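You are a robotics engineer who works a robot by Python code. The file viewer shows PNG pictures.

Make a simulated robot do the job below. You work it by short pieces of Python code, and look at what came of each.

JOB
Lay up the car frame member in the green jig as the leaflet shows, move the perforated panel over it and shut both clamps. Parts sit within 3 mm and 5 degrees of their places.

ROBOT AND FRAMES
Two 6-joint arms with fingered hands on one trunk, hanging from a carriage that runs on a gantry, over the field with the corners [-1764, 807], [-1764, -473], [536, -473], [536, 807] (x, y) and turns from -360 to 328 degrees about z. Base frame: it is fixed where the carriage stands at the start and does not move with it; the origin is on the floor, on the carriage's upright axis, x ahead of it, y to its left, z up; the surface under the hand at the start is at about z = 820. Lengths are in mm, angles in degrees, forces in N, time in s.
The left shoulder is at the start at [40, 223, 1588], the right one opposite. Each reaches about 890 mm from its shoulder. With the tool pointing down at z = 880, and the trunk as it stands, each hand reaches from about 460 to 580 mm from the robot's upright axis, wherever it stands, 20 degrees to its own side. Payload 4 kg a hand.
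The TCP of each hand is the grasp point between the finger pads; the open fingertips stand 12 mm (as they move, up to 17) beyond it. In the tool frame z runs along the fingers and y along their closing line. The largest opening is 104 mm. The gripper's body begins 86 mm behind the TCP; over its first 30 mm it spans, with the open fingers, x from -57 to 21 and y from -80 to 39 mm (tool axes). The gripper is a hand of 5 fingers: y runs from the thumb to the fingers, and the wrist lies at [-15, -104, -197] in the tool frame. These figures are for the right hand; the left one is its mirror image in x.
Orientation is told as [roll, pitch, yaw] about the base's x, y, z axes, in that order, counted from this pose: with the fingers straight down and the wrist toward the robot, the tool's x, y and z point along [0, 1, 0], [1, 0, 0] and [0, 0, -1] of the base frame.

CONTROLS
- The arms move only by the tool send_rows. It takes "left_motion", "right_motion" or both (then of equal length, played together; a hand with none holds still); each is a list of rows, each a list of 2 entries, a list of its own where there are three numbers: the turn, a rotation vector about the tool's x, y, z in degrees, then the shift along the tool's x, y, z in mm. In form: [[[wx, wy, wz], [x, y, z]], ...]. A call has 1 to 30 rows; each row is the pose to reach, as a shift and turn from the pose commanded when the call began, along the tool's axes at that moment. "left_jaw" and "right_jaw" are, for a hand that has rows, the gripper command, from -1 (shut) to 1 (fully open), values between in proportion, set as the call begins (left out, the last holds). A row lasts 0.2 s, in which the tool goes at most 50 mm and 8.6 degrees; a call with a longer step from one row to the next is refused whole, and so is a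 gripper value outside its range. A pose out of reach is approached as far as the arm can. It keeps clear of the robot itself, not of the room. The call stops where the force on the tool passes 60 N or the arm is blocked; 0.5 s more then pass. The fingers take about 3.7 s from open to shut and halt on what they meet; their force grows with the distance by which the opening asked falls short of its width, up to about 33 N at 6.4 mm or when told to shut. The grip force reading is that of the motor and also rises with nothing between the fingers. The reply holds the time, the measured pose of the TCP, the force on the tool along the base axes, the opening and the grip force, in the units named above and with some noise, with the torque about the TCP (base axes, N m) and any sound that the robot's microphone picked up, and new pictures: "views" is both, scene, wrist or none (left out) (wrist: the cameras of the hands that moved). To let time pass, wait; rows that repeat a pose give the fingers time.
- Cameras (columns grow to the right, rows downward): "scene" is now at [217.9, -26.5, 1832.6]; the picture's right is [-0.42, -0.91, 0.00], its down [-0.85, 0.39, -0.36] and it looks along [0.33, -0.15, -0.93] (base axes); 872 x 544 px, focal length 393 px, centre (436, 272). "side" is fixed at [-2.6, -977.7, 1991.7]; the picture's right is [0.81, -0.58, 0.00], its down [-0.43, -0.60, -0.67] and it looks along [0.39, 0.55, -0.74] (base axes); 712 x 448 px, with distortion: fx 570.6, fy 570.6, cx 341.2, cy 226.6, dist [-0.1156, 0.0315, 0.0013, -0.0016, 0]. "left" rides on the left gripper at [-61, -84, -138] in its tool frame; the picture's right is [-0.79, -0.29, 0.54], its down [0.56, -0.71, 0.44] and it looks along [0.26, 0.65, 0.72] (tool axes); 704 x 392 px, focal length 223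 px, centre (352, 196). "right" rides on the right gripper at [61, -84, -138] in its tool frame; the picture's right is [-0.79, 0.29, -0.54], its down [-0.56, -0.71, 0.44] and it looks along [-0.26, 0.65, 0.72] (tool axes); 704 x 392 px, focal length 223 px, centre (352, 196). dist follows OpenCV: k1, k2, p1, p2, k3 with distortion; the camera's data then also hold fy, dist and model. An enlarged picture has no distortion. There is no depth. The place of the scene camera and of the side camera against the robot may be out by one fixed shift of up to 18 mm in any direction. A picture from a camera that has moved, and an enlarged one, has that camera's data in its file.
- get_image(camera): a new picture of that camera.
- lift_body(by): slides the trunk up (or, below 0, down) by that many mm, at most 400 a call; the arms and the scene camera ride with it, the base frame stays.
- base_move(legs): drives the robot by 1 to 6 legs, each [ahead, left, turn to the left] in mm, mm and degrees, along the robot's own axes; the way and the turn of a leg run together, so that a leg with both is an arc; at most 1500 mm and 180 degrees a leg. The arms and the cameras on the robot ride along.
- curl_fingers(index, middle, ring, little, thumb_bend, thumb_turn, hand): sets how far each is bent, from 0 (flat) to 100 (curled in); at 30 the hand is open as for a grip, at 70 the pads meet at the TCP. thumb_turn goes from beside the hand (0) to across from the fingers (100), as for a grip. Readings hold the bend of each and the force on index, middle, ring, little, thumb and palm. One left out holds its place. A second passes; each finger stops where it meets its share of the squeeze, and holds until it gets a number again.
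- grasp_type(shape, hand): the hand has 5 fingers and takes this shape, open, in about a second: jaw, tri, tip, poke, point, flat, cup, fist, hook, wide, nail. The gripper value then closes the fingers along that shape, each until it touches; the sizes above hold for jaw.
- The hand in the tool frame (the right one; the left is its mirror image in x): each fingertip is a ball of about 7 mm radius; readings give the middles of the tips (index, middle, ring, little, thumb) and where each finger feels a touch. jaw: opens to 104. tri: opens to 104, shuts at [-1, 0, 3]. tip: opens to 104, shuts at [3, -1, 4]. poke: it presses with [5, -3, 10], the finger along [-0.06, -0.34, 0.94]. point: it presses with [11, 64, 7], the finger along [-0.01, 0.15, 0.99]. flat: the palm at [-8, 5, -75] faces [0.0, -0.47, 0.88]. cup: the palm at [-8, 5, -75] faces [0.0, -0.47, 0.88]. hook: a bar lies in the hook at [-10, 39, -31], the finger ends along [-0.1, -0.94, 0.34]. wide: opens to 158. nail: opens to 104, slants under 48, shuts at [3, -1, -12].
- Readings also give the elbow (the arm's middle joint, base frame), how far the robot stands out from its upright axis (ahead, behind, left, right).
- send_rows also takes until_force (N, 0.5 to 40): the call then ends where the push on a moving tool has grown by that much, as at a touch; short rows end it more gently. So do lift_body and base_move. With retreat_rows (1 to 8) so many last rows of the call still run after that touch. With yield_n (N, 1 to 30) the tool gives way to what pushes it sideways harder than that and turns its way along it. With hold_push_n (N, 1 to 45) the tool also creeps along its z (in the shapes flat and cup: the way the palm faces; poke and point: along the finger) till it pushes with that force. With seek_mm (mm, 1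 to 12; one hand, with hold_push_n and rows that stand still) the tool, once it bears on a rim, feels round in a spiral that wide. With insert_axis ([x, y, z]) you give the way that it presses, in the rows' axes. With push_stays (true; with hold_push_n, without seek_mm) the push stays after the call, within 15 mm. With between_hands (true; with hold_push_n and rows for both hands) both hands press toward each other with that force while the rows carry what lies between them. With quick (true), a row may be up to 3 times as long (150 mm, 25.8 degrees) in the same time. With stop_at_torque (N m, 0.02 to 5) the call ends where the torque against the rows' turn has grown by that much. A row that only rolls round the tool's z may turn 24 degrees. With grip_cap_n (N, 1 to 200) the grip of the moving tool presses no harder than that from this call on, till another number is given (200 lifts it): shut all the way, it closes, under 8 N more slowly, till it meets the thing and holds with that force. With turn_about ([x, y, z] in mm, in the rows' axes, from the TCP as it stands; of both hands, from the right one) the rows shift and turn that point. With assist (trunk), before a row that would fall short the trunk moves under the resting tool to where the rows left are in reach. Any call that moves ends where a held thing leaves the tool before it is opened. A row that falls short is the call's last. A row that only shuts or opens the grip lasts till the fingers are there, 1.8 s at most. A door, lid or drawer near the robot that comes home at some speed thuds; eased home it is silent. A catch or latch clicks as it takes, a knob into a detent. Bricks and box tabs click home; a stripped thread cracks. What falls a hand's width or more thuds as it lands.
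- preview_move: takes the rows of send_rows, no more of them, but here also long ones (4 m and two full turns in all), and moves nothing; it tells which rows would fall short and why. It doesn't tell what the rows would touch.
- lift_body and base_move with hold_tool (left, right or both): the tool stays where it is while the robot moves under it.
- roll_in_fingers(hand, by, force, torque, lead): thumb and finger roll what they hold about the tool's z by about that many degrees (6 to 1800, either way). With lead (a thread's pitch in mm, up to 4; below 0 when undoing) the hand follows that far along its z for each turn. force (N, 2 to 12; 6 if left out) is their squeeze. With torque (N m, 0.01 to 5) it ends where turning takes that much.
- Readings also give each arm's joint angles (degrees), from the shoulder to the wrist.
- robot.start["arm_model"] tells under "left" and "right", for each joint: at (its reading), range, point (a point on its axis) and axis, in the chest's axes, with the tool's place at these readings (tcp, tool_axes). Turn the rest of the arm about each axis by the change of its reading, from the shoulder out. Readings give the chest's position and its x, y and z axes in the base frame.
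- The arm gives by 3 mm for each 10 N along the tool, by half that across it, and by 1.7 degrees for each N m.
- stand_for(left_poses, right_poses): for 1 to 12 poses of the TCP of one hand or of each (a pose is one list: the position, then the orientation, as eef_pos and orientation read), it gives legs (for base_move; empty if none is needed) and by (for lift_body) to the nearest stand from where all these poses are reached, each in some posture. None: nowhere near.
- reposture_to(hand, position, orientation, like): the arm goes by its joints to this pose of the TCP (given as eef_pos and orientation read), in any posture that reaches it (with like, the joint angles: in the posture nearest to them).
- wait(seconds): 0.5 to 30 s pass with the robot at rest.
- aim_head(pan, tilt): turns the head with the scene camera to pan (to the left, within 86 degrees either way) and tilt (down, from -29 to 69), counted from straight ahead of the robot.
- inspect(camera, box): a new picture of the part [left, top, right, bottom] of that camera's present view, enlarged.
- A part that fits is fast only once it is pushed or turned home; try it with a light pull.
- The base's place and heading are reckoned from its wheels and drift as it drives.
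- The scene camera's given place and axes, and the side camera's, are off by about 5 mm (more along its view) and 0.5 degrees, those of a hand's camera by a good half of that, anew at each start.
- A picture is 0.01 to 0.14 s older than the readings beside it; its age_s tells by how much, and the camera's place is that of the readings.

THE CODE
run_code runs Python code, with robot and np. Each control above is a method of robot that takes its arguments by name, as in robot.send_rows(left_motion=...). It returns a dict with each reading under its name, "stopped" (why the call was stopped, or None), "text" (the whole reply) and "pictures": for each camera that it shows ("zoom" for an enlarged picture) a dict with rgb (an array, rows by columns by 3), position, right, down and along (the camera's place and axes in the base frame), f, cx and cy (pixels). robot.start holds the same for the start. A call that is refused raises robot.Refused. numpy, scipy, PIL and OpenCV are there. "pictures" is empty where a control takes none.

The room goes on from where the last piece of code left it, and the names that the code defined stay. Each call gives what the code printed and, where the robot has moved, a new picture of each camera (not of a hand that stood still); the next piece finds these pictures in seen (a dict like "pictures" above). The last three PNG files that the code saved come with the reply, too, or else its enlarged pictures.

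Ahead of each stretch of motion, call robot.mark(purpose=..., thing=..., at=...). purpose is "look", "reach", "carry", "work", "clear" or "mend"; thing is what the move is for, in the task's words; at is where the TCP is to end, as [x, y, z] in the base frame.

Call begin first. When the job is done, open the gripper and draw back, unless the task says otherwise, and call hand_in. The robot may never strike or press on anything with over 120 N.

Request:
begin()

```text
The code runs in /workdir/runs/start0.
time_s: 0.0
left_eef_pos: [622.6, 24.1, 1082.1]
left_orientation: [0.0, 0.0, 0.2]
left_ft_force: [0.2, -0.1, -0.6]
left_moment: [0.0, 0.0, 0.01]
left_grip_width: 103.6
left_grasp_force: 0.0
left_shape: jaw
left_bend: [30.0, 30.0, 30.0, 30.0, 30.0, 98.0]
left_finger forces: [0.0, 0.0, 0.0, 0.0, 0.0, 0.0]
left_fingertips: [[-10.9, 58.0, 2.8], [10.1, 58.4, 4.3], [30.5, 59.5, -0.1], [55.0, 55.2, -18.3], [0.8, -58.6, 2.1]]
left_joint angles: [26.7, -14.1, 0.0, 64.6, 162.9, 55.2, -172.5]
left_elbow: [219.4, 138.8, 1304.5]
right_eef_pos: [505.7, -364.1, 1116.9]
right_orientation: [0.1, 0.0, 0.0]
right_ft_force: [-0.2, 0.1, 0.0]
right_moment: [-0.03, -0.01, 0.02]
right_grip_width: 103.6
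right_grasp_force: 0.0
right_shape: jaw
right_bend: [30.0, 30.0, 30.0, 30.0, 30.0, 98.0]
right_finger forces: [0.1, 0.0, 0.1, 0.0, 0.0, 0.1]
right_fingertips: [[10.5, 58.0, 2.8], [-10.3, 58.0, 4.2], [-31.0, 59.0, 0.0], [-56.0, 54.5, -17.7], [0.2, -59.3, 1.7]]
right_joint angles: [3.7, 17.4, 0.0, 101.5, 15.7, -67.7, 3.7]
right_elbow: [89.9, -325.6, 1259.6]
trunk travel left (down, up): [-761.0, 39.0]
robot x, y, heading: [0.1, -2.8, 0.2]
stands out: [698.0, 94.0, 290.0, 426.0]
chest position: [0.6, -1.0, 1588.3]
chest axes: [[1.0, 0.0, 0.0], [0.0, 1.0, 0.0], [0.0, 0.0, 1.0]]
head pan, tilt: [-24.6, 68.8]
at 0 s; pictures: scene, right, left, side
```

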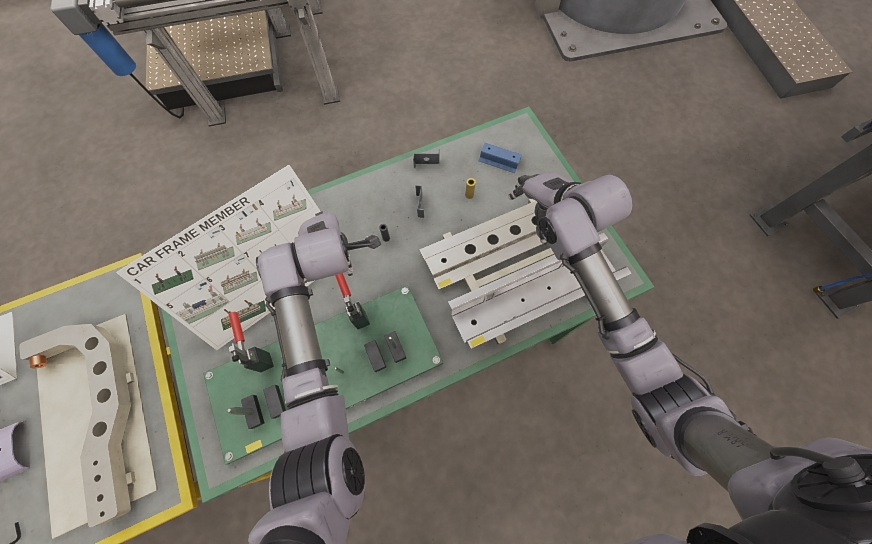

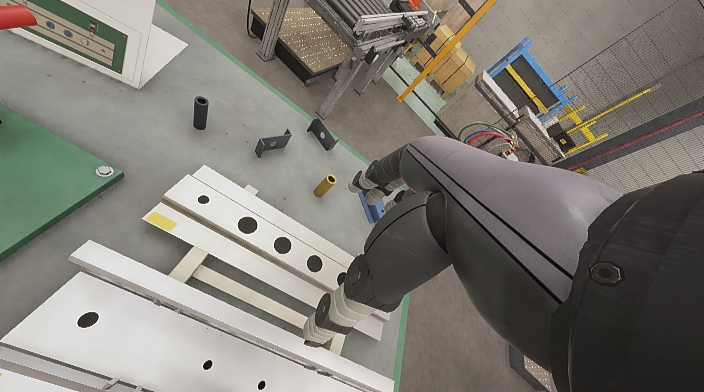

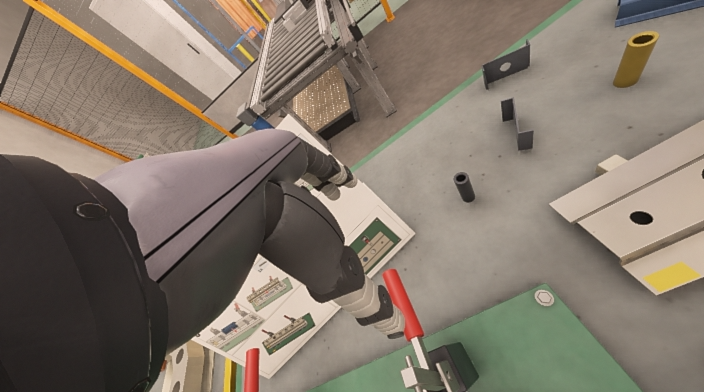

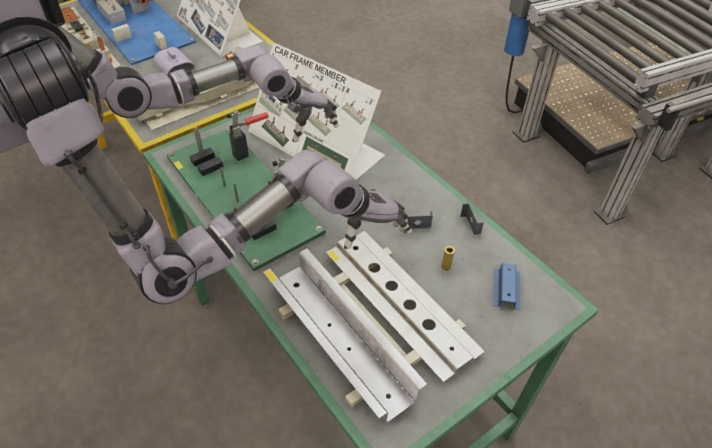

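```python
from PIL import Image
def save(p,name):
    Image.fromarray(np.asarray(p['rgb']).astype(np.uint8)).save(name)
print(robot.start.keys())
print(robot.start['arm_model'])
r=robot.inspect(camera='scene',box=[110,155,330,355]); save(r['pictures']['zoom'],'a.png'); print(r['text'])
r=robot.inspect(camera='side',box=[240,35,390,185]); save(r['pictures']['zoom'],'b.png')
r=robot.inspect(camera='left',box=[190,180,430,390]); save(r['pictures']['zoom'],'c.png')
print({k:(v if k!='rgb' else v.shape) for k,v in r['pictures']['zoom'].items()})
```

```text
dict_keys(['stopped', 'text', 'time_s', 'left_eef_pos', 'left_orientation', 'left_ft_force', 'left_moment', 'left_grip_width', 'left_grasp_force', 'left_shape', 'left_bend', 'left_finger forces', 'left_fingertips', 'left_joint angles', 'left_elbow', 'right_eef_pos', 'right_orientation', 'right_ft_force', 'right_moment', 'right_grip_width', 'right_grasp_force', 'right_shape', 'right_bend', 'right_finger forces', 'right_fingertips', 'right_joint angles', 'right_elbow', 'trunk travel left (down, up)', 'robot x, y, heading', 'stands out', 'chest position', 'chest axes', 'head pan, tilt', 'pictures', 'arm_model'])
{'left': {'at': [26.73, -14.11, 0.0, 64.56, 162.87, 55.21, -172.46], 'range': [[-66.0, 170.0], [-23.0, 147.0], [0.0, 0.0], [2.0, 144.0], [-164.0, 164.0], [-115.0, 115.0], [-172.0, 172.0]], 'point': [[40.0, 152.4, 0.0], [40.0, 223.0, 0.0], [85.0, 197.8, -89.4], [217.2, 139.1, -284.4], [315.7, 122.1, -310.6], [518.1, 38.1, -308.4], [551.2, 38.2, -352.3]], 'axis': [[0.0, -1.0, 0.0], [0.8931, 0.0, 0.4498], [0.0, 0.0, 0.0], [-0.1096, -0.9698, 0.2177], [-0.9939, 0.1047, -0.0341], [0.1017, 0.9916, 0.0792], [-0.6017, -0.0021, 0.7987]], 'slides': [False, False, False, False, False, False, False], 'tcp': [622.6, 23.4, -505.7],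 'tool_axes': [[-0.0031, 1.0, 0.0003], [1.0, 0.0031, -0.0001], [-0.0001, 0.0003, -1.0]]}, 'right': {'at': [3.67, 17.43, 0.0, 101.55, 15.68, -67.74, 3.7], 'range': [[-66.0, 170.0], [-23.0, 147.0], [0.0, 0.0], [2.0, 144.0], [-164.0, 164.0], [-115.0, 115.0], [-172.0, 172.0]], 'point': [[40.0, -152.3, 0.0], [40.0, -223.0, 0.0], [46.3, -253.9, -98.3], [91.2, -326.1, -325.7], [194.5, -329.0, -328.5], [400.5, -378.9, -272.9], [433.6, -378.9, -316.8]], 'axis': [[0.0, -1.0, 0.0], [-0.998, 0.0, -0.064], [0.0, 0.0, 0.0], [-0.0192, -0.9541, 0.2989], [0.9655, 0.0599, 0.2533], [0.0517, -0.9979, 0.0392], [0.6018, -0.0002, -0.7987]], 'slides': [False, False, False, False, False, False, False], 'tcp': [505.0, -363.9, -470.1], 'tool_axes': [[-0.0002, 1.0, -0.0004], [1.0, 0.0002, 0.0], [0.0, -0.0004, -1.0]]}}
2.72 times; it has an f, cx and cy of its own
{'position': array([ 539.3,  -37.6, 1219.7]), 'right': array([-0.2866, -0.7892, -0.5431]), 'down': array([-0.7073,  0.5567, -0.4357]), 'along': array([ 0.6462,  0.2593, -0.7177]), 'f': 416.3, 'cx': 430.4, 'cy': 29.9, 'age_s': 0.03, 'rgb': (392, 704, 3)}
at 0 s; pictures: a.png, b.png, c.png
```

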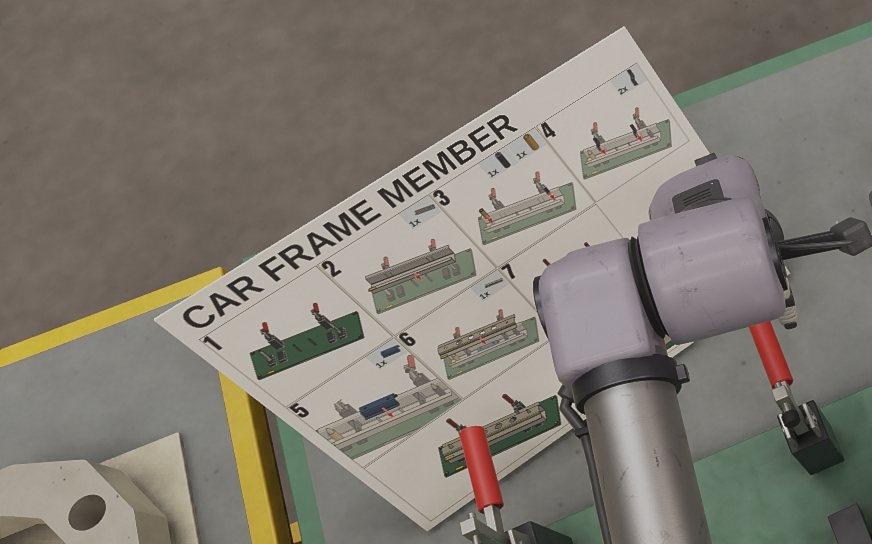

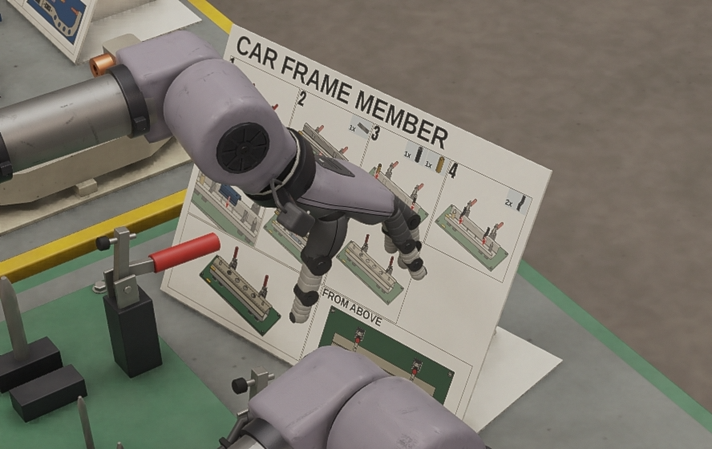

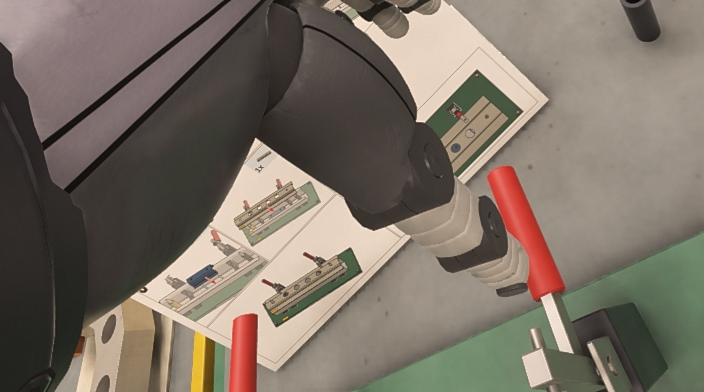

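```python
def zoom(cam,box,name,up=1):
    r=robot.inspect(camera=cam,box=box); p=r['pictures']['zoom']
    im=Image.fromarray(np.asarray(p['rgb']).astype(np.uint8))
    if up!=1: im=im.resize((int(im.width*up),int(im.height*up)),Image.LANCZOS)
    im.save(name); print(name,r['text']); return p
zoom('scene',[145,200,275,290],'a.png',1.5)
zoom('scene',[220,170,320,255],'b.png',1.5)
zoom('scene',[160,255,280,345],'c.png',1.5)
```

```text
a.png 6.05 times; it has an f, cx and cy of its own
b.png 6.40 times; it has an f, cx and cy of its own
c.png 6.05 times; it has an f, cx and cy of its own
at 0 s; pictures: a.png, b.png, c.png
```

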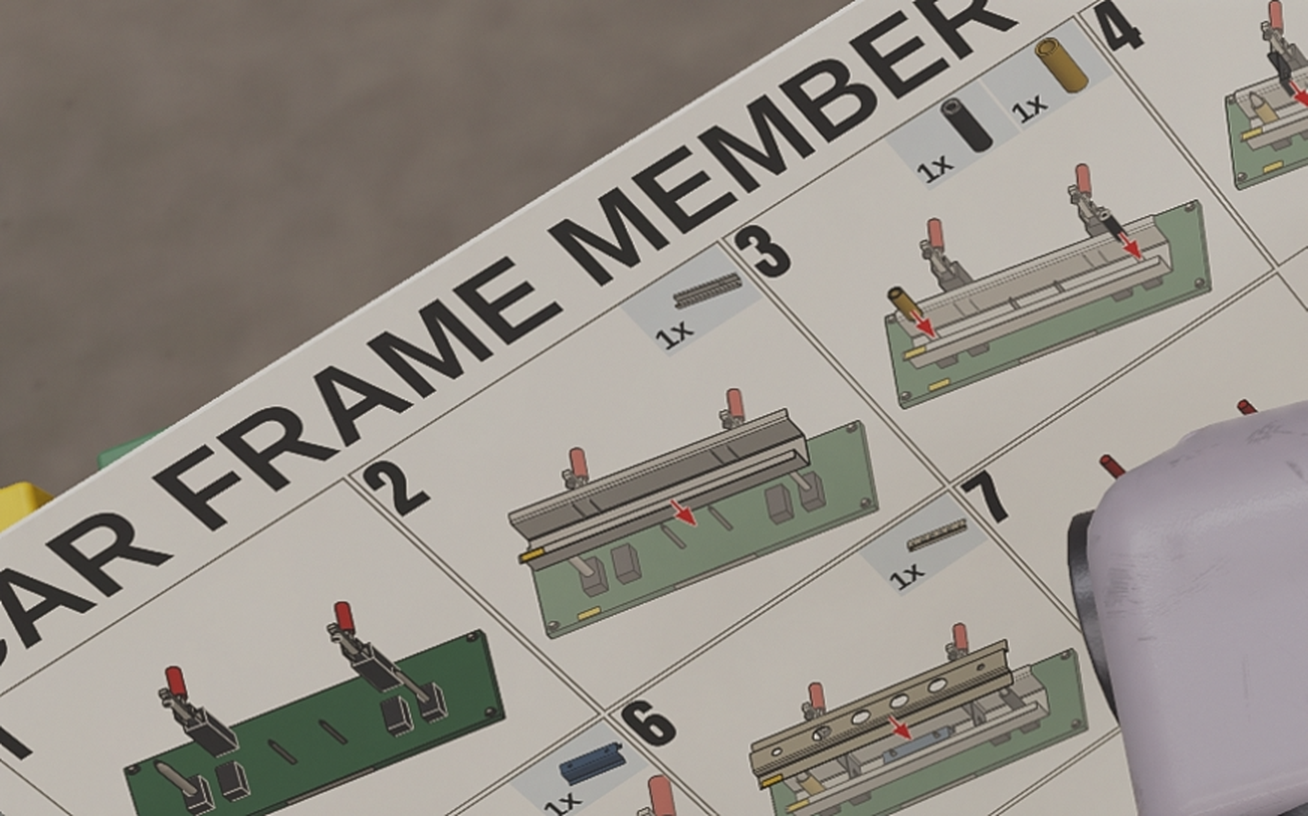

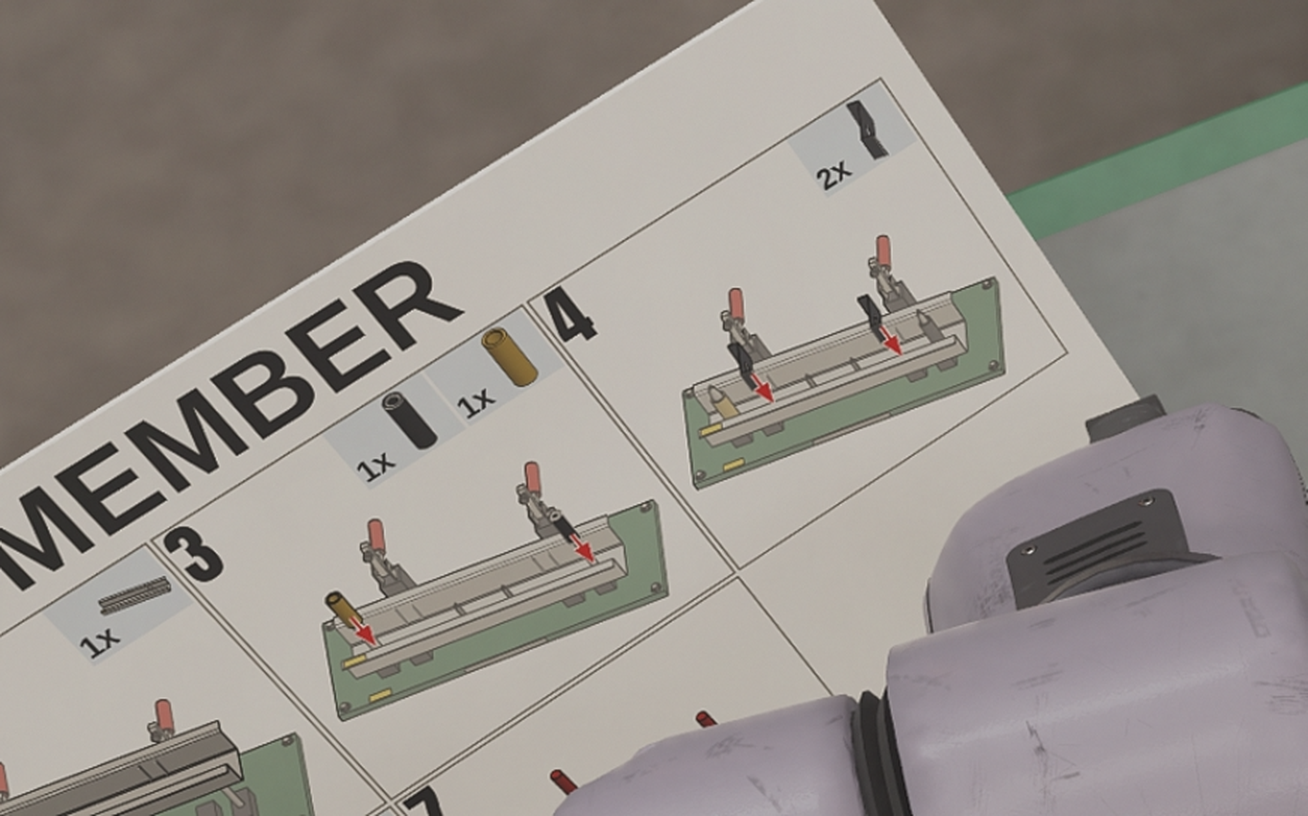

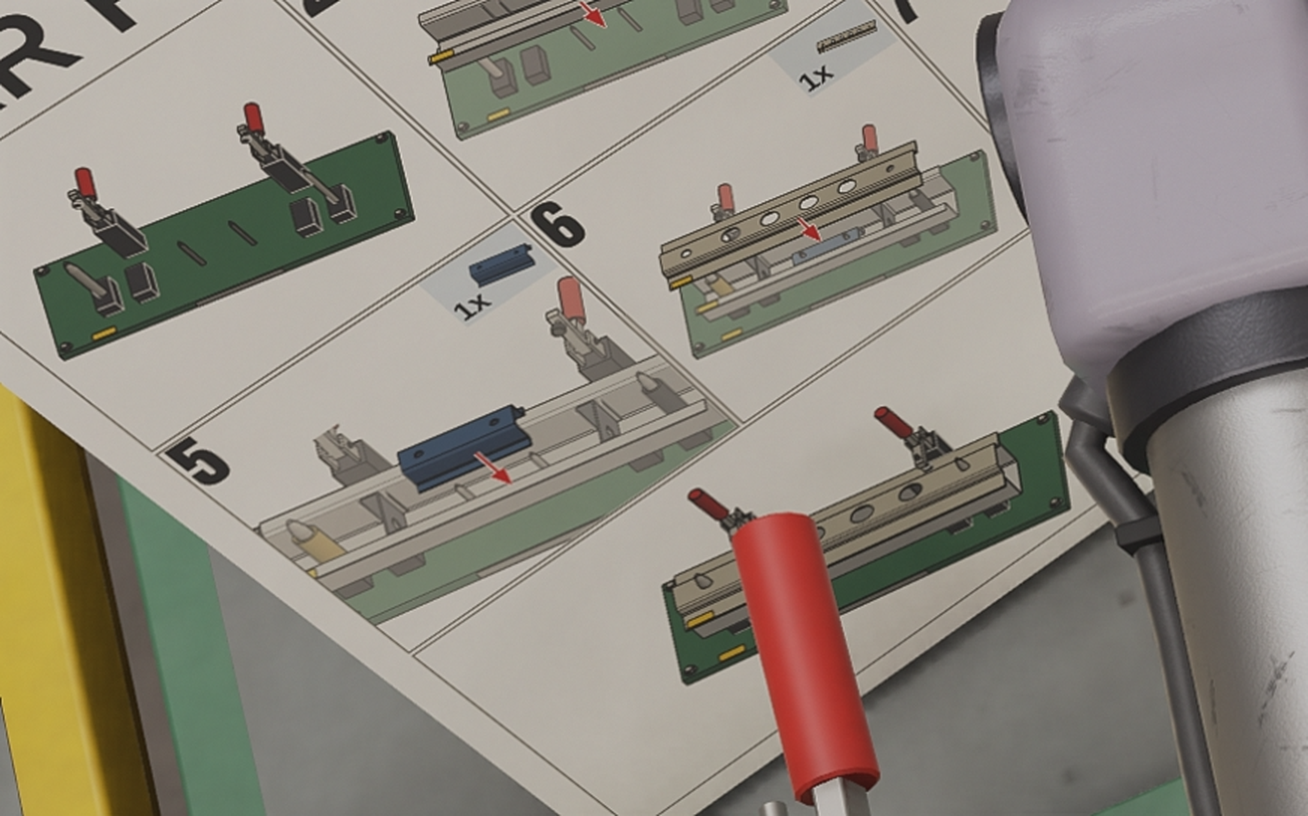

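```python
Z={}
Z['s_jig']=zoom('scene',[190,270,450,470],'a.png',1.5)
Z['s_long']=zoom('scene',[410,190,650,360],'b.png',1.5)
Z['s_small']=zoom('scene',[365,135,535,250],'c.png',1.5)
for k in Z: print(k,{a:b for a,b in Z[k].items() if a!='rgb'})
for k,p in robot.start['pictures'].items(): print(k,{a:b for a,b in p.items() if a!='rgb'})
```

```text
a.png 2.72 times; it has an f, cx and cy of its own
b.png 3.20 times; it has an f, cx and cy of its own
c.png 4.73 times; it has an f, cx and cy of its own
s_jig {'position': array([ 217.9,  -26.5, 1832.6]), 'right': array([-0.4156, -0.9095,  0.    ]), 'down': array([-0.8477,  0.3874, -0.3624]), 'along': array([ 0.3296, -0.1506, -0.932 ]), 'f': 1068.8, 'cx': 751.5, 'cy': 5.4, 'age_s': 0.03}
s_long {'position': array([ 217.9,  -26.5, 1832.6]), 'right': array([-0.4156, -0.9095,  0.    ]), 'down': array([-0.8477,  0.3874, -0.3624]), 'along': array([ 0.3296, -0.1506, -0.932 ]), 'f': 1257.4, 'cx': 135.2, 'cy': 262.4, 'age_s': 0.03}
s_small {'position': array([ 217.9,  -26.5, 1832.6]), 'right': array([-0.4156, -0.9095,  0.    ]), 'down': array([-0.8477,  0.3874, -0.3624]), 'along': array([ 0.3296, -0.1506, -0.932 ]), 'f': 1858.8, 'cx': 369.8, 'cy': 648.1, 'age_s': 0.03}
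scene {'position': array([ 217.9,  -26.5, 1832.6]), 'right': array([-0.4156, -0.9095,  0.    ]), 'down': array([-0.8477,  0.3874, -0.3624]), 'along': array([ 0.3296, -0.1506, -0.932 ]), 'f': 392.9, 'cx': 436.0, 'cy': 272.0, 'age_s': 0.03}
right {'position': array([ 419.9, -301.4, 1255.1]), 'right': array([ 0.2888, -0.7883,  0.5433]), 'down': array([-0.7053, -0.5589, -0.4361]), 'along': array([ 0.6475, -0.2573, -0.7173]), 'f': 223.0, 'cx': 352.0, 'cy': 196.0, 'age_s': 0.036}
left {'position': array([ 539.3,  -37.6, 1219.7]), 'right': array([-0.2866, -0.7892, -0.5431]), 'down': array([-0.7073,  0.5567, -0.4357]), 'along': array([ 0.6462,  0.2593, -0.7177]), 'f': 223.0, 'cx': 352.0, 'cy': 196.0, 'age_s': 0.03}
side {'position': array([  -2.6, -977.7, 1991.7]), 'right': array([ 0.8132, -0.582 ,  0.    ]), 'down': array([-0.4317, -0.6032, -0.6707]), 'along': array([ 0.3903,  0.5454, -0.7418]), 'f': 570.6, 'cx': 341.2, 'cy': 226.6, 'fy': 570.6, 'dist': array([-0.1156,  0.0315,  0.0013, -0.0016,  0.    ]), 'model': 'radial', 'age_s': 0.05}
at 0 s; pictures: a.png, b.png, c.png
```

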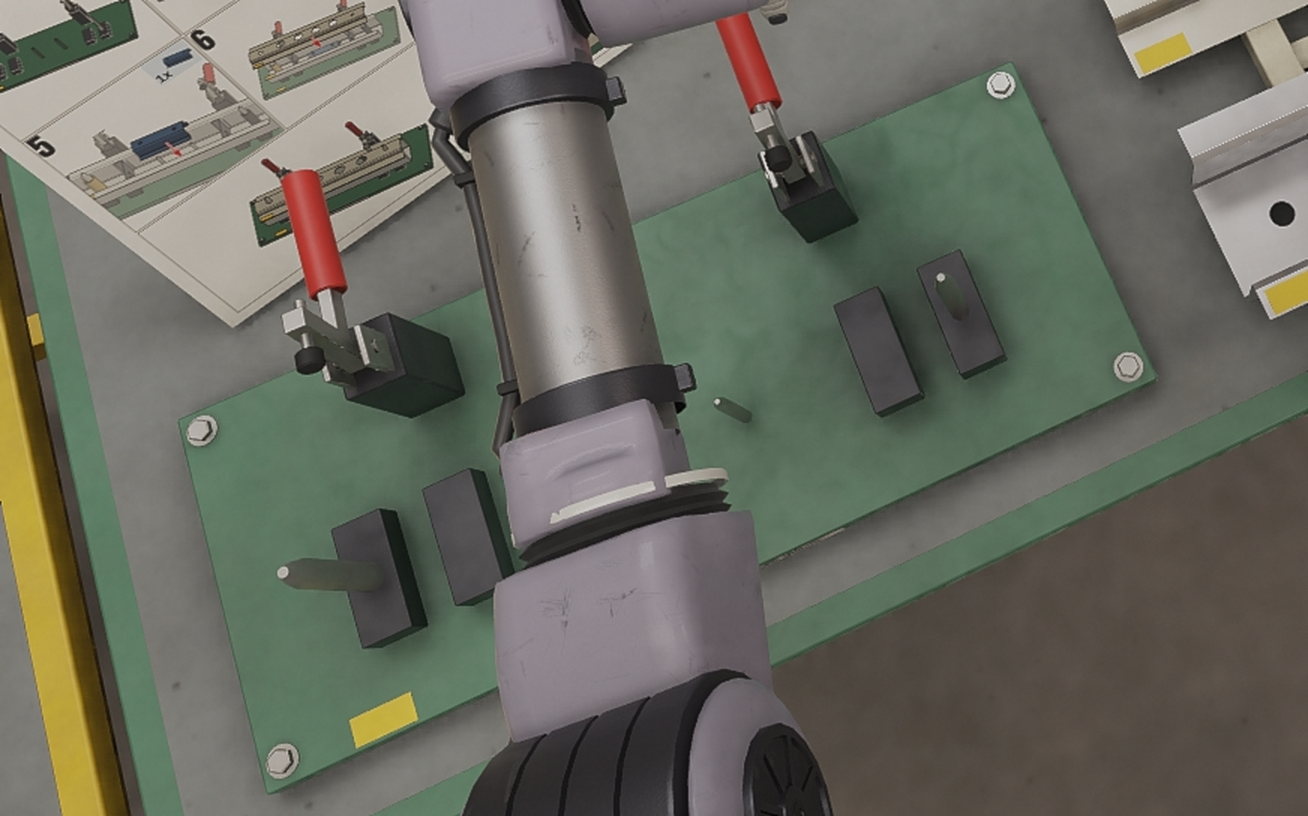

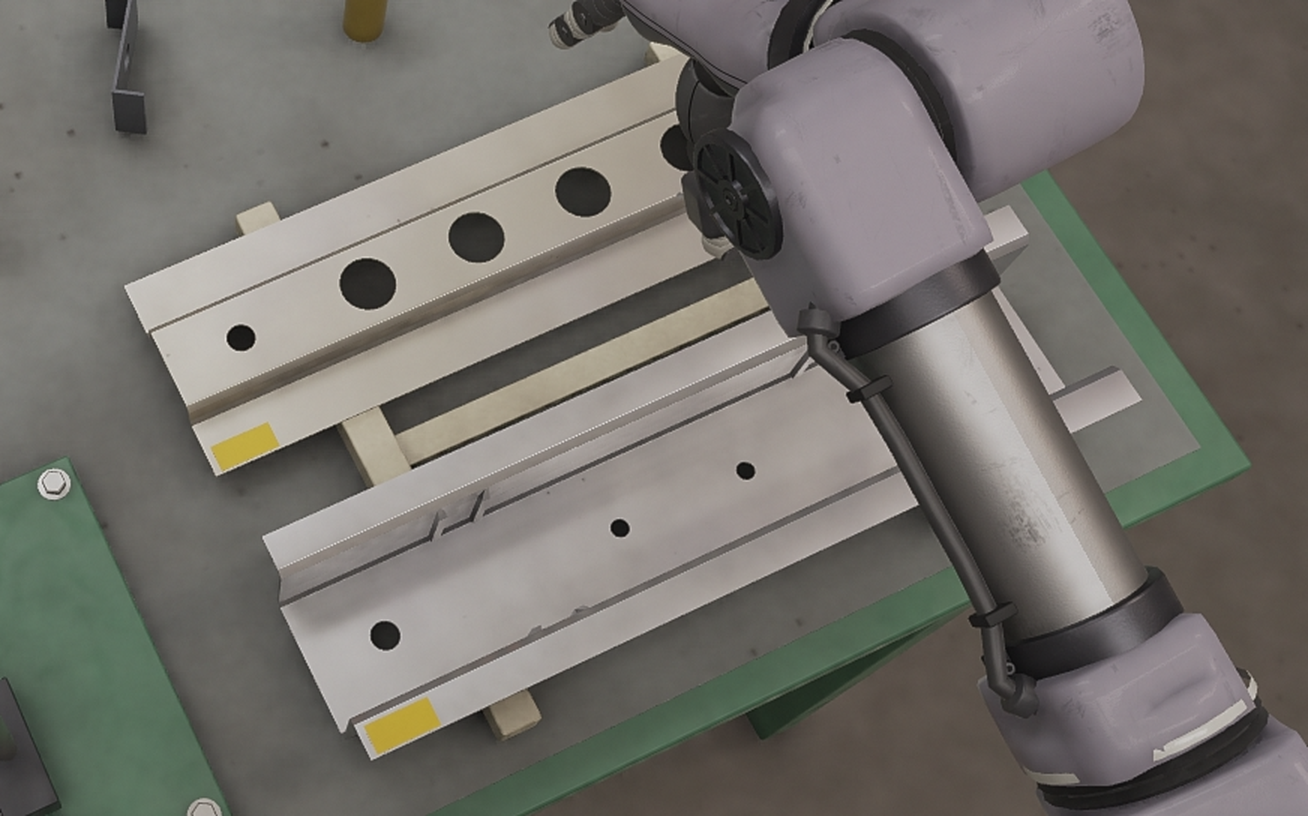

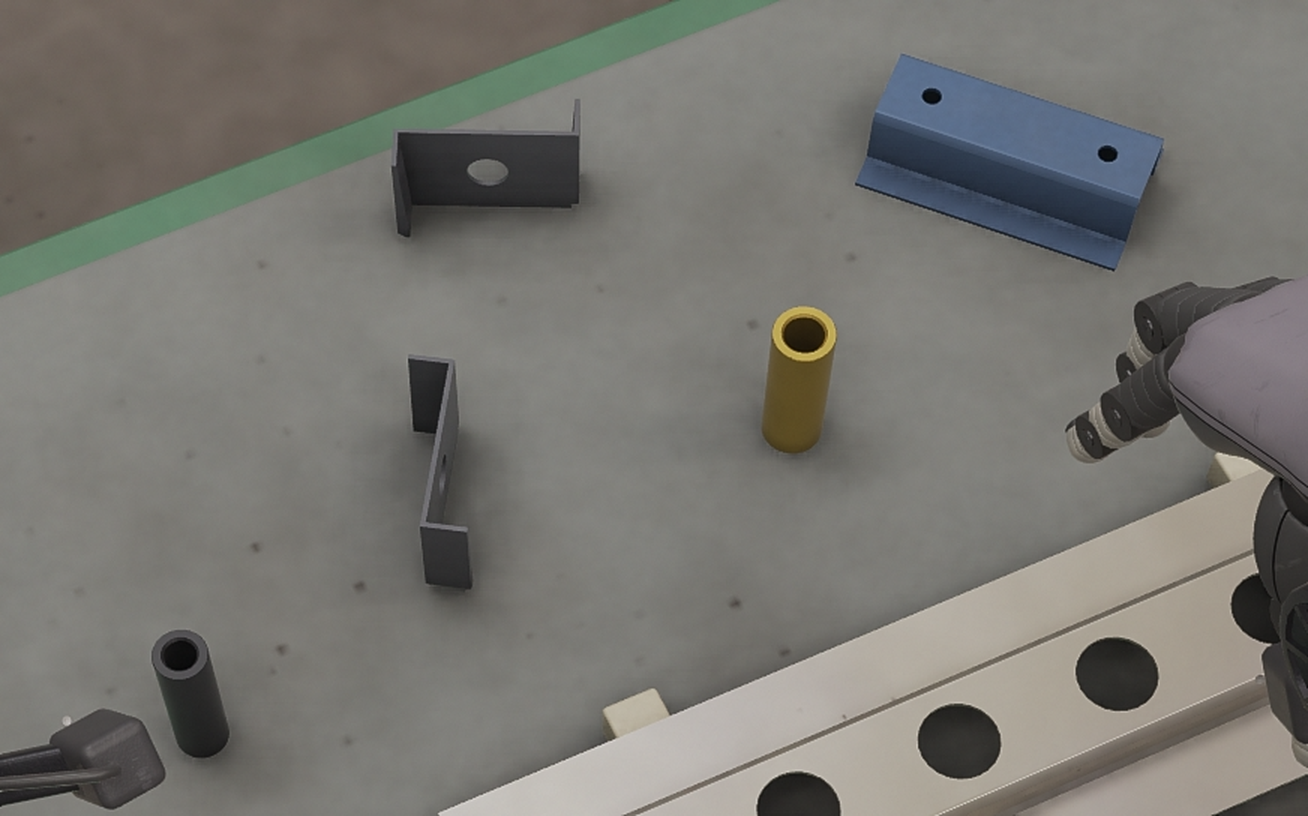

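```python
Z['d_jig']=zoom('side',[160,105,335,275],'a.png',2)
Z['d_long']=zoom('side',[255,225,495,430],'b.png',2)
Z['d_small']=zoom('side',[390,190,540,320],'c.png',2)
for k in Z: print(k,{a:b for a,b in Z[k].items() if a!='rgb'})
```

```text
a.png 2.60 times; it has an f, cx and cy of its own
b.png 2.14 times; it has an f, cx and cy of its own
c.png 3.39 times; it has an f, cx and cy of its own
s_jig {'position': array([ 217.9,  -26.5, 1832.6]), 'right': array([-0.4156, -0.9095,  0.    ]), 'down': array([-0.8477,  0.3874, -0.3624]), 'along': array([ 0.3296, -0.1506, -0.932 ]), 'f': 1068.8, 'cx': 751.5, 'cy': 5.4, 'age_s': 0.03}
s_long {'position': array([ 217.9,  -26.5, 1832.6]), 'right': array([-0.4156, -0.9095,  0.    ]), 'down': array([-0.8477,  0.3874, -0.3624]), 'along': array([ 0.3296, -0.1506, -0.932 ]), 'f': 1257.4, 'cx': 135.2, 'cy': 262.4, 'age_s': 0.03}
s_small {'position': array([ 217.9,  -26.5, 1832.6]), 'right': array([-0.4156, -0.9095,  0.    ]), 'down': array([-0.8477,  0.3874, -0.3624]), 'along': array([ 0.3296, -0.1506, -0.932 ]), 'f': 1858.8, 'cx': 369.8, 'cy': 648.1, 'age_s': 0.03}
d_jig {'position': array([  -2.6, -977.7, 1991.7]), 'right': array([ 0.8132, -0.582 ,  0.    ]), 'down': array([-0.4317, -0.6032, -0.6707]), 'along': array([ 0.3903,  0.5454, -0.7418]), 'f': 1484.7, 'cx': 603.3, 'cy': 321.7, 'age_s': 0.05}
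d_long {'position': array([  -2.6, -977.7, 1991.7]), 'right': array([ 0.8132, -0.582 ,  0.    ]), 'down': array([-0.4317, -0.6032, -0.6707]), 'along': array([ 0.3903,  0.5454, -0.7418]), 'f': 1222.5, 'cx': 280.8, 'cy': 3.4, 'age_s': 0.05}
d_small {'position': array([  -2.6, -977.7, 1991.7]), 'right': array([ 0.8132, -0.582 ,  0.    ]), 'down': array([-0.4317, -0.6032, -0.6707]), 'along': array([ 0.3903,  0.5454, -0.7418]), 'f': 1936.6, 'cx': -70.7, 'cy': 126.4, 'age_s': 0.05}
at 0 s; pictures: a.png, b.png, c.png
```

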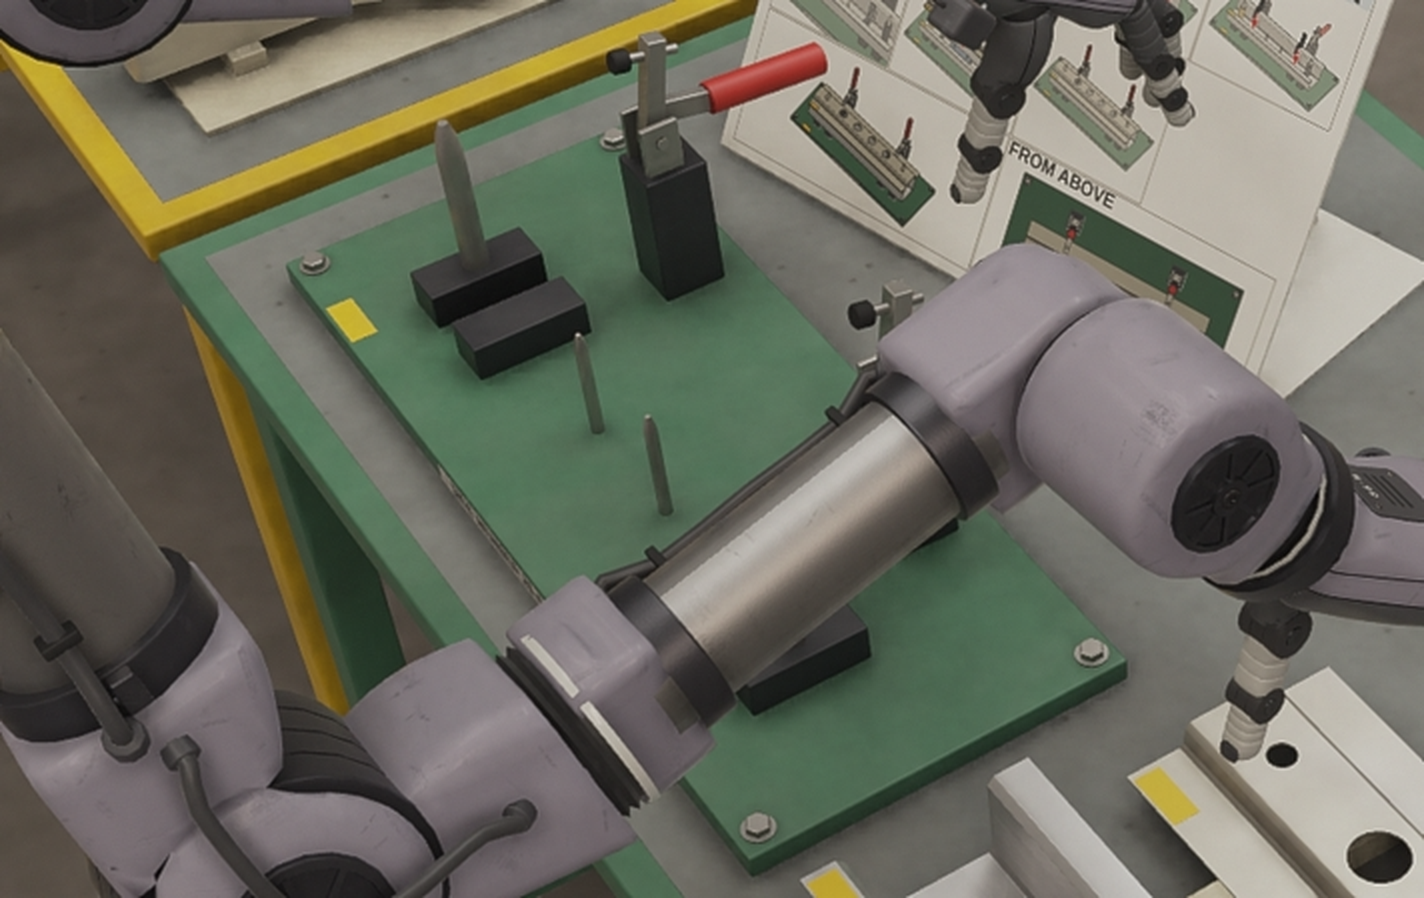

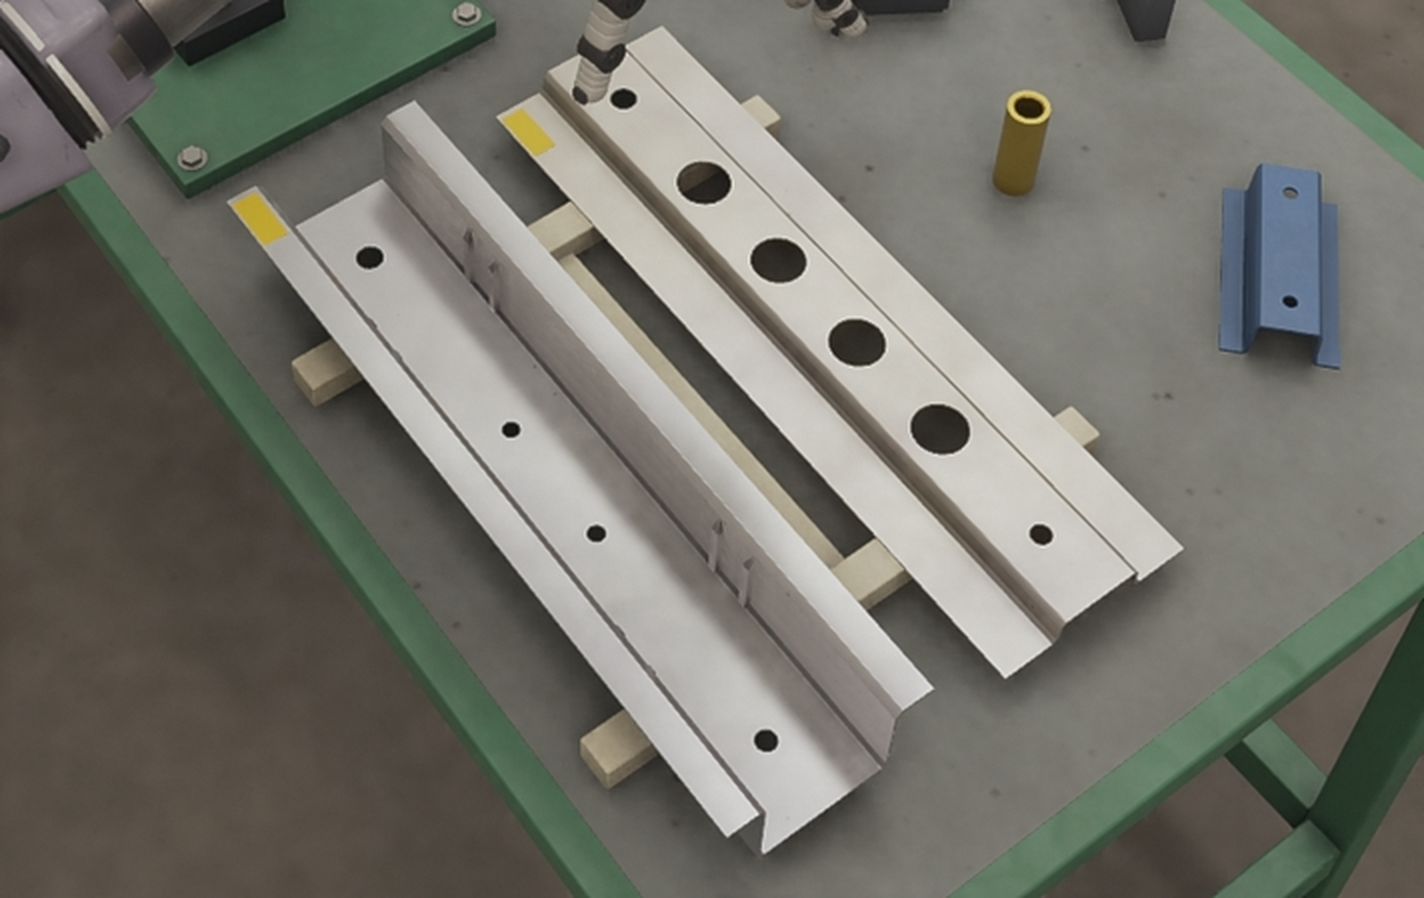

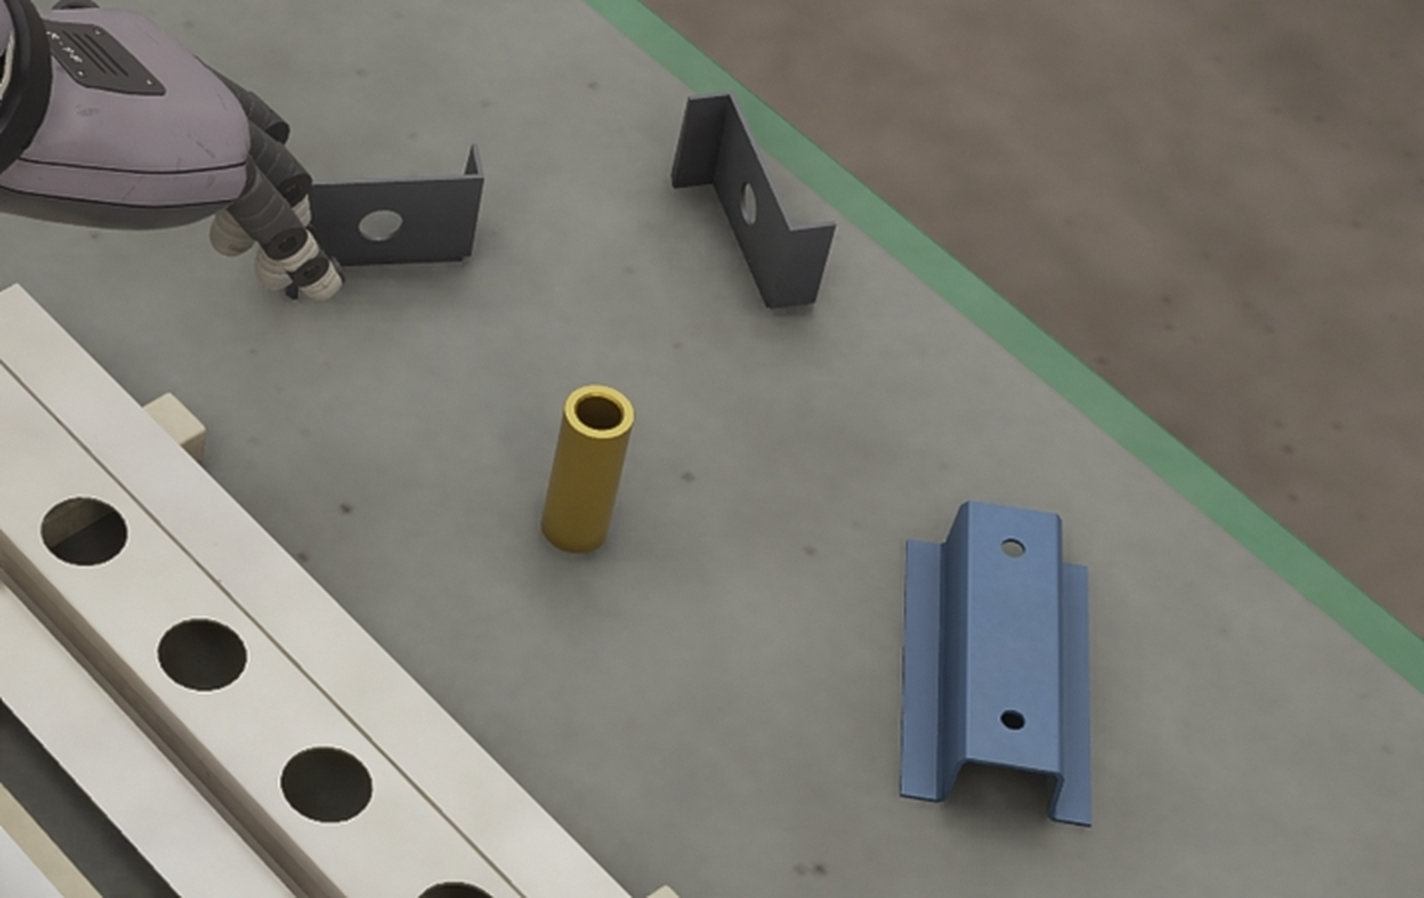

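```python
import cv2
from scipy.spatial.transform import Rotation as Rot
from scipy.optimize import least_squares
np.set_printoptions(precision=2,suppress=True,linewidth=160)
def ray(p,u,v):
    d=p['along']+p['right']*(u-p['cx'])/p['f']+p['down']*(v-p['cy'])/p['f']
    return np.array(p['position'],float),d/np.linalg.norm(d)
def onz(p,u,v,z):
    o,d=ray(p,u,v); return o+d*(z-o[2])/d[2]
def proj(p,X):
    X=np.asarray(X,float)-p['position']; w=X@p['along']
    return np.stack([p['cx']+p['f']*(X@p['right'])/w,p['cy']+p['f']*(X@p['down'])/w],-1)
def tri(obs):
    A=np.zeros((3,3));b=np.zeros(3);rs=[]
    for p,u,v in obs:
        o,d=ray(p,u,v);M=np.eye(3)-np.outer(d,d);A+=M;b+=M@o;rs.append((o,M))
    X=np.linalg.solve(A,b)
    return X,np.array([np.linalg.norm(M@(X-o)) for o,M in rs])
def T2(n,a,ua,b,ub):
    X,e=tri([(Z[a],ua[0]/1.5,ua[1]/1.5),(Z[b],ub[0]/2,ub[1]/2)]);print(n,X,e);return X
P={}
for n,a,ua,b,ub in [
 ('boltFR','s_jig',(1000,84),'d_jig',(1091,650)),('boltNR','s_jig',(1127,367),'d_jig',(757,825)),
 ('boltNL','s_jig',(281,760),'d_jig',(313,260)),('boltFL','s_jig',(200,430),'d_jig',(612,136)),
 ('pinL','s_jig',(283,573),'d_jig',(443,122)),('pinM2','s_jig',(717,402),'d_jig',(648,416)),
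 ('ch1','s_long',(385,635),'d_long',(369,257)),('ch2','s_long',(620,528),'d_long',(511,430)),('ch3','s_long',(745,470),'d_long',(596,533)),
 ('chFL','s_long',(263,537),'d_long',(415,101)),('chNL','s_long',(371,759),'d_long',(227,202)),('chNR','s_long',(1142,399),'d_long',(729,837)),('chFR','s_long',(1009,206),'d_long',(934,688)),
 ('p1','s_long',(241,338),'d_long',(623,98)),('p2','s_long',(368,283),'d_long',(704,183)),('p3','s_long',(476,237),'d_long',(778,260)),('p4','s_long',(583,191),'d_long',(857,342)),
 ('pFL','s_long',(125,286),'d_long',(662,27)),('pNL','s_long',(217,475),'d_long',(497,116)),
 ('gold','s_small',(804,333),'d_small',(599,411)),('b1','s_small',(932,96),'d_small',(1013,547)),('b2','s_small',(1108,154),'d_small',(1013,719)),
 ('zA1','s_small',(409,356),'d_small',(474,146)),('zA2','s_small',(454,360),'d_small',(483,177)),
 ('zB1','s_small',(393,166),'d_small',(689,98)),('zB2','s_small',(398,131),'d_small',(729,95)),('zB3','s_small',(578,134),'d_small',(790,229)),('zB4','s_small',(578,100),'d_small',(834,224)),
 ]: P[n]=T2(n,a,ua,b,ub)
Z['r1']=zoom('right',[0,140,400,392],'a.png',2)
Z['r2']=zoom('right',[170,80,400,230],'b.png',2)
Z['l1']=zoom('left',[430,0,704,320],'c.png',2)
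```

```text
boltFR [558.53 -89.97 827.47] [0.81 0.81]
boltNR [356.31 -89.68 826.5 ] [0.52 0.52]
boltNL [355.25 439.22 828.88] [0.57 0.57]
boltFL [555.94 439.45 829.9 ] [0.51 0.51]
pinL [426.62 361.25 948.55] [0.35 0.35]
pinM2 [427.08 136.42 894.5 ] [0. 0.]
ch1 [ 402.19 -219.59  831.34] [0.9 0.9]
ch2 [ 402.31 -365.08  831.54] [0.86 0.86]
ch3 [ 402.5  -444.88  832.59] [1.09 1.09]
chFL [ 466.19 -174.69  885.15] [0.41 0.41]
chNL [ 338.6  -174.56  884.35] [0.71 0.71]
chNR [ 338.78 -635.65  888.7 ] [0.75 0.75]
chFR [ 465.98 -634.9   888.89] [0.77 0.77]
p1 [ 587.12 -219.23  847.57] [0.84 0.84]
p2 [ 587.51 -299.83  847.48] [1.23 1.23]
p3 [ 587.45 -369.45  848.09] [1.28 1.28]
p4 [ 587.52 -439.76  848.82] [1.4 1.4]
pFL [ 651.33 -174.96  830.44] [0.98 0.98]
pNL [ 523.56 -175.06  831.38] [0.6 0.6]
gold [ 762.19 -385.8   880.39] [1.48 1.48]
b1 [ 869.32 -504.57  842.19] [1.66 1.66]
b2 [ 810.76 -559.28  842.38] [1.59 1.59]
zA1 [ 831.72 -241.83  858.8 ] [1.61 1.61]
zA2 [ 821.99 -257.63  859.87] [1.3 1.3]
zB1 [ 920.62 -273.06  859.48] [1.37 1.37]
zB2 [ 934.97 -281.75  860.39] [1.82 1.82]
zB3 [ 901.53 -350.2   861.12] [1.71 1.71]
zB4 [ 918.3  -357.91  860.15] [1.61 1.61]
a.png 1.56 times; it has an f, cx and cy of its own
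b.png 2.61 times; it has an f, cx and cy of its own
c.png 1.23 times; it has an f, cx and cy of its own
at 0 s; pictures: a.png, b.png, c.png
```

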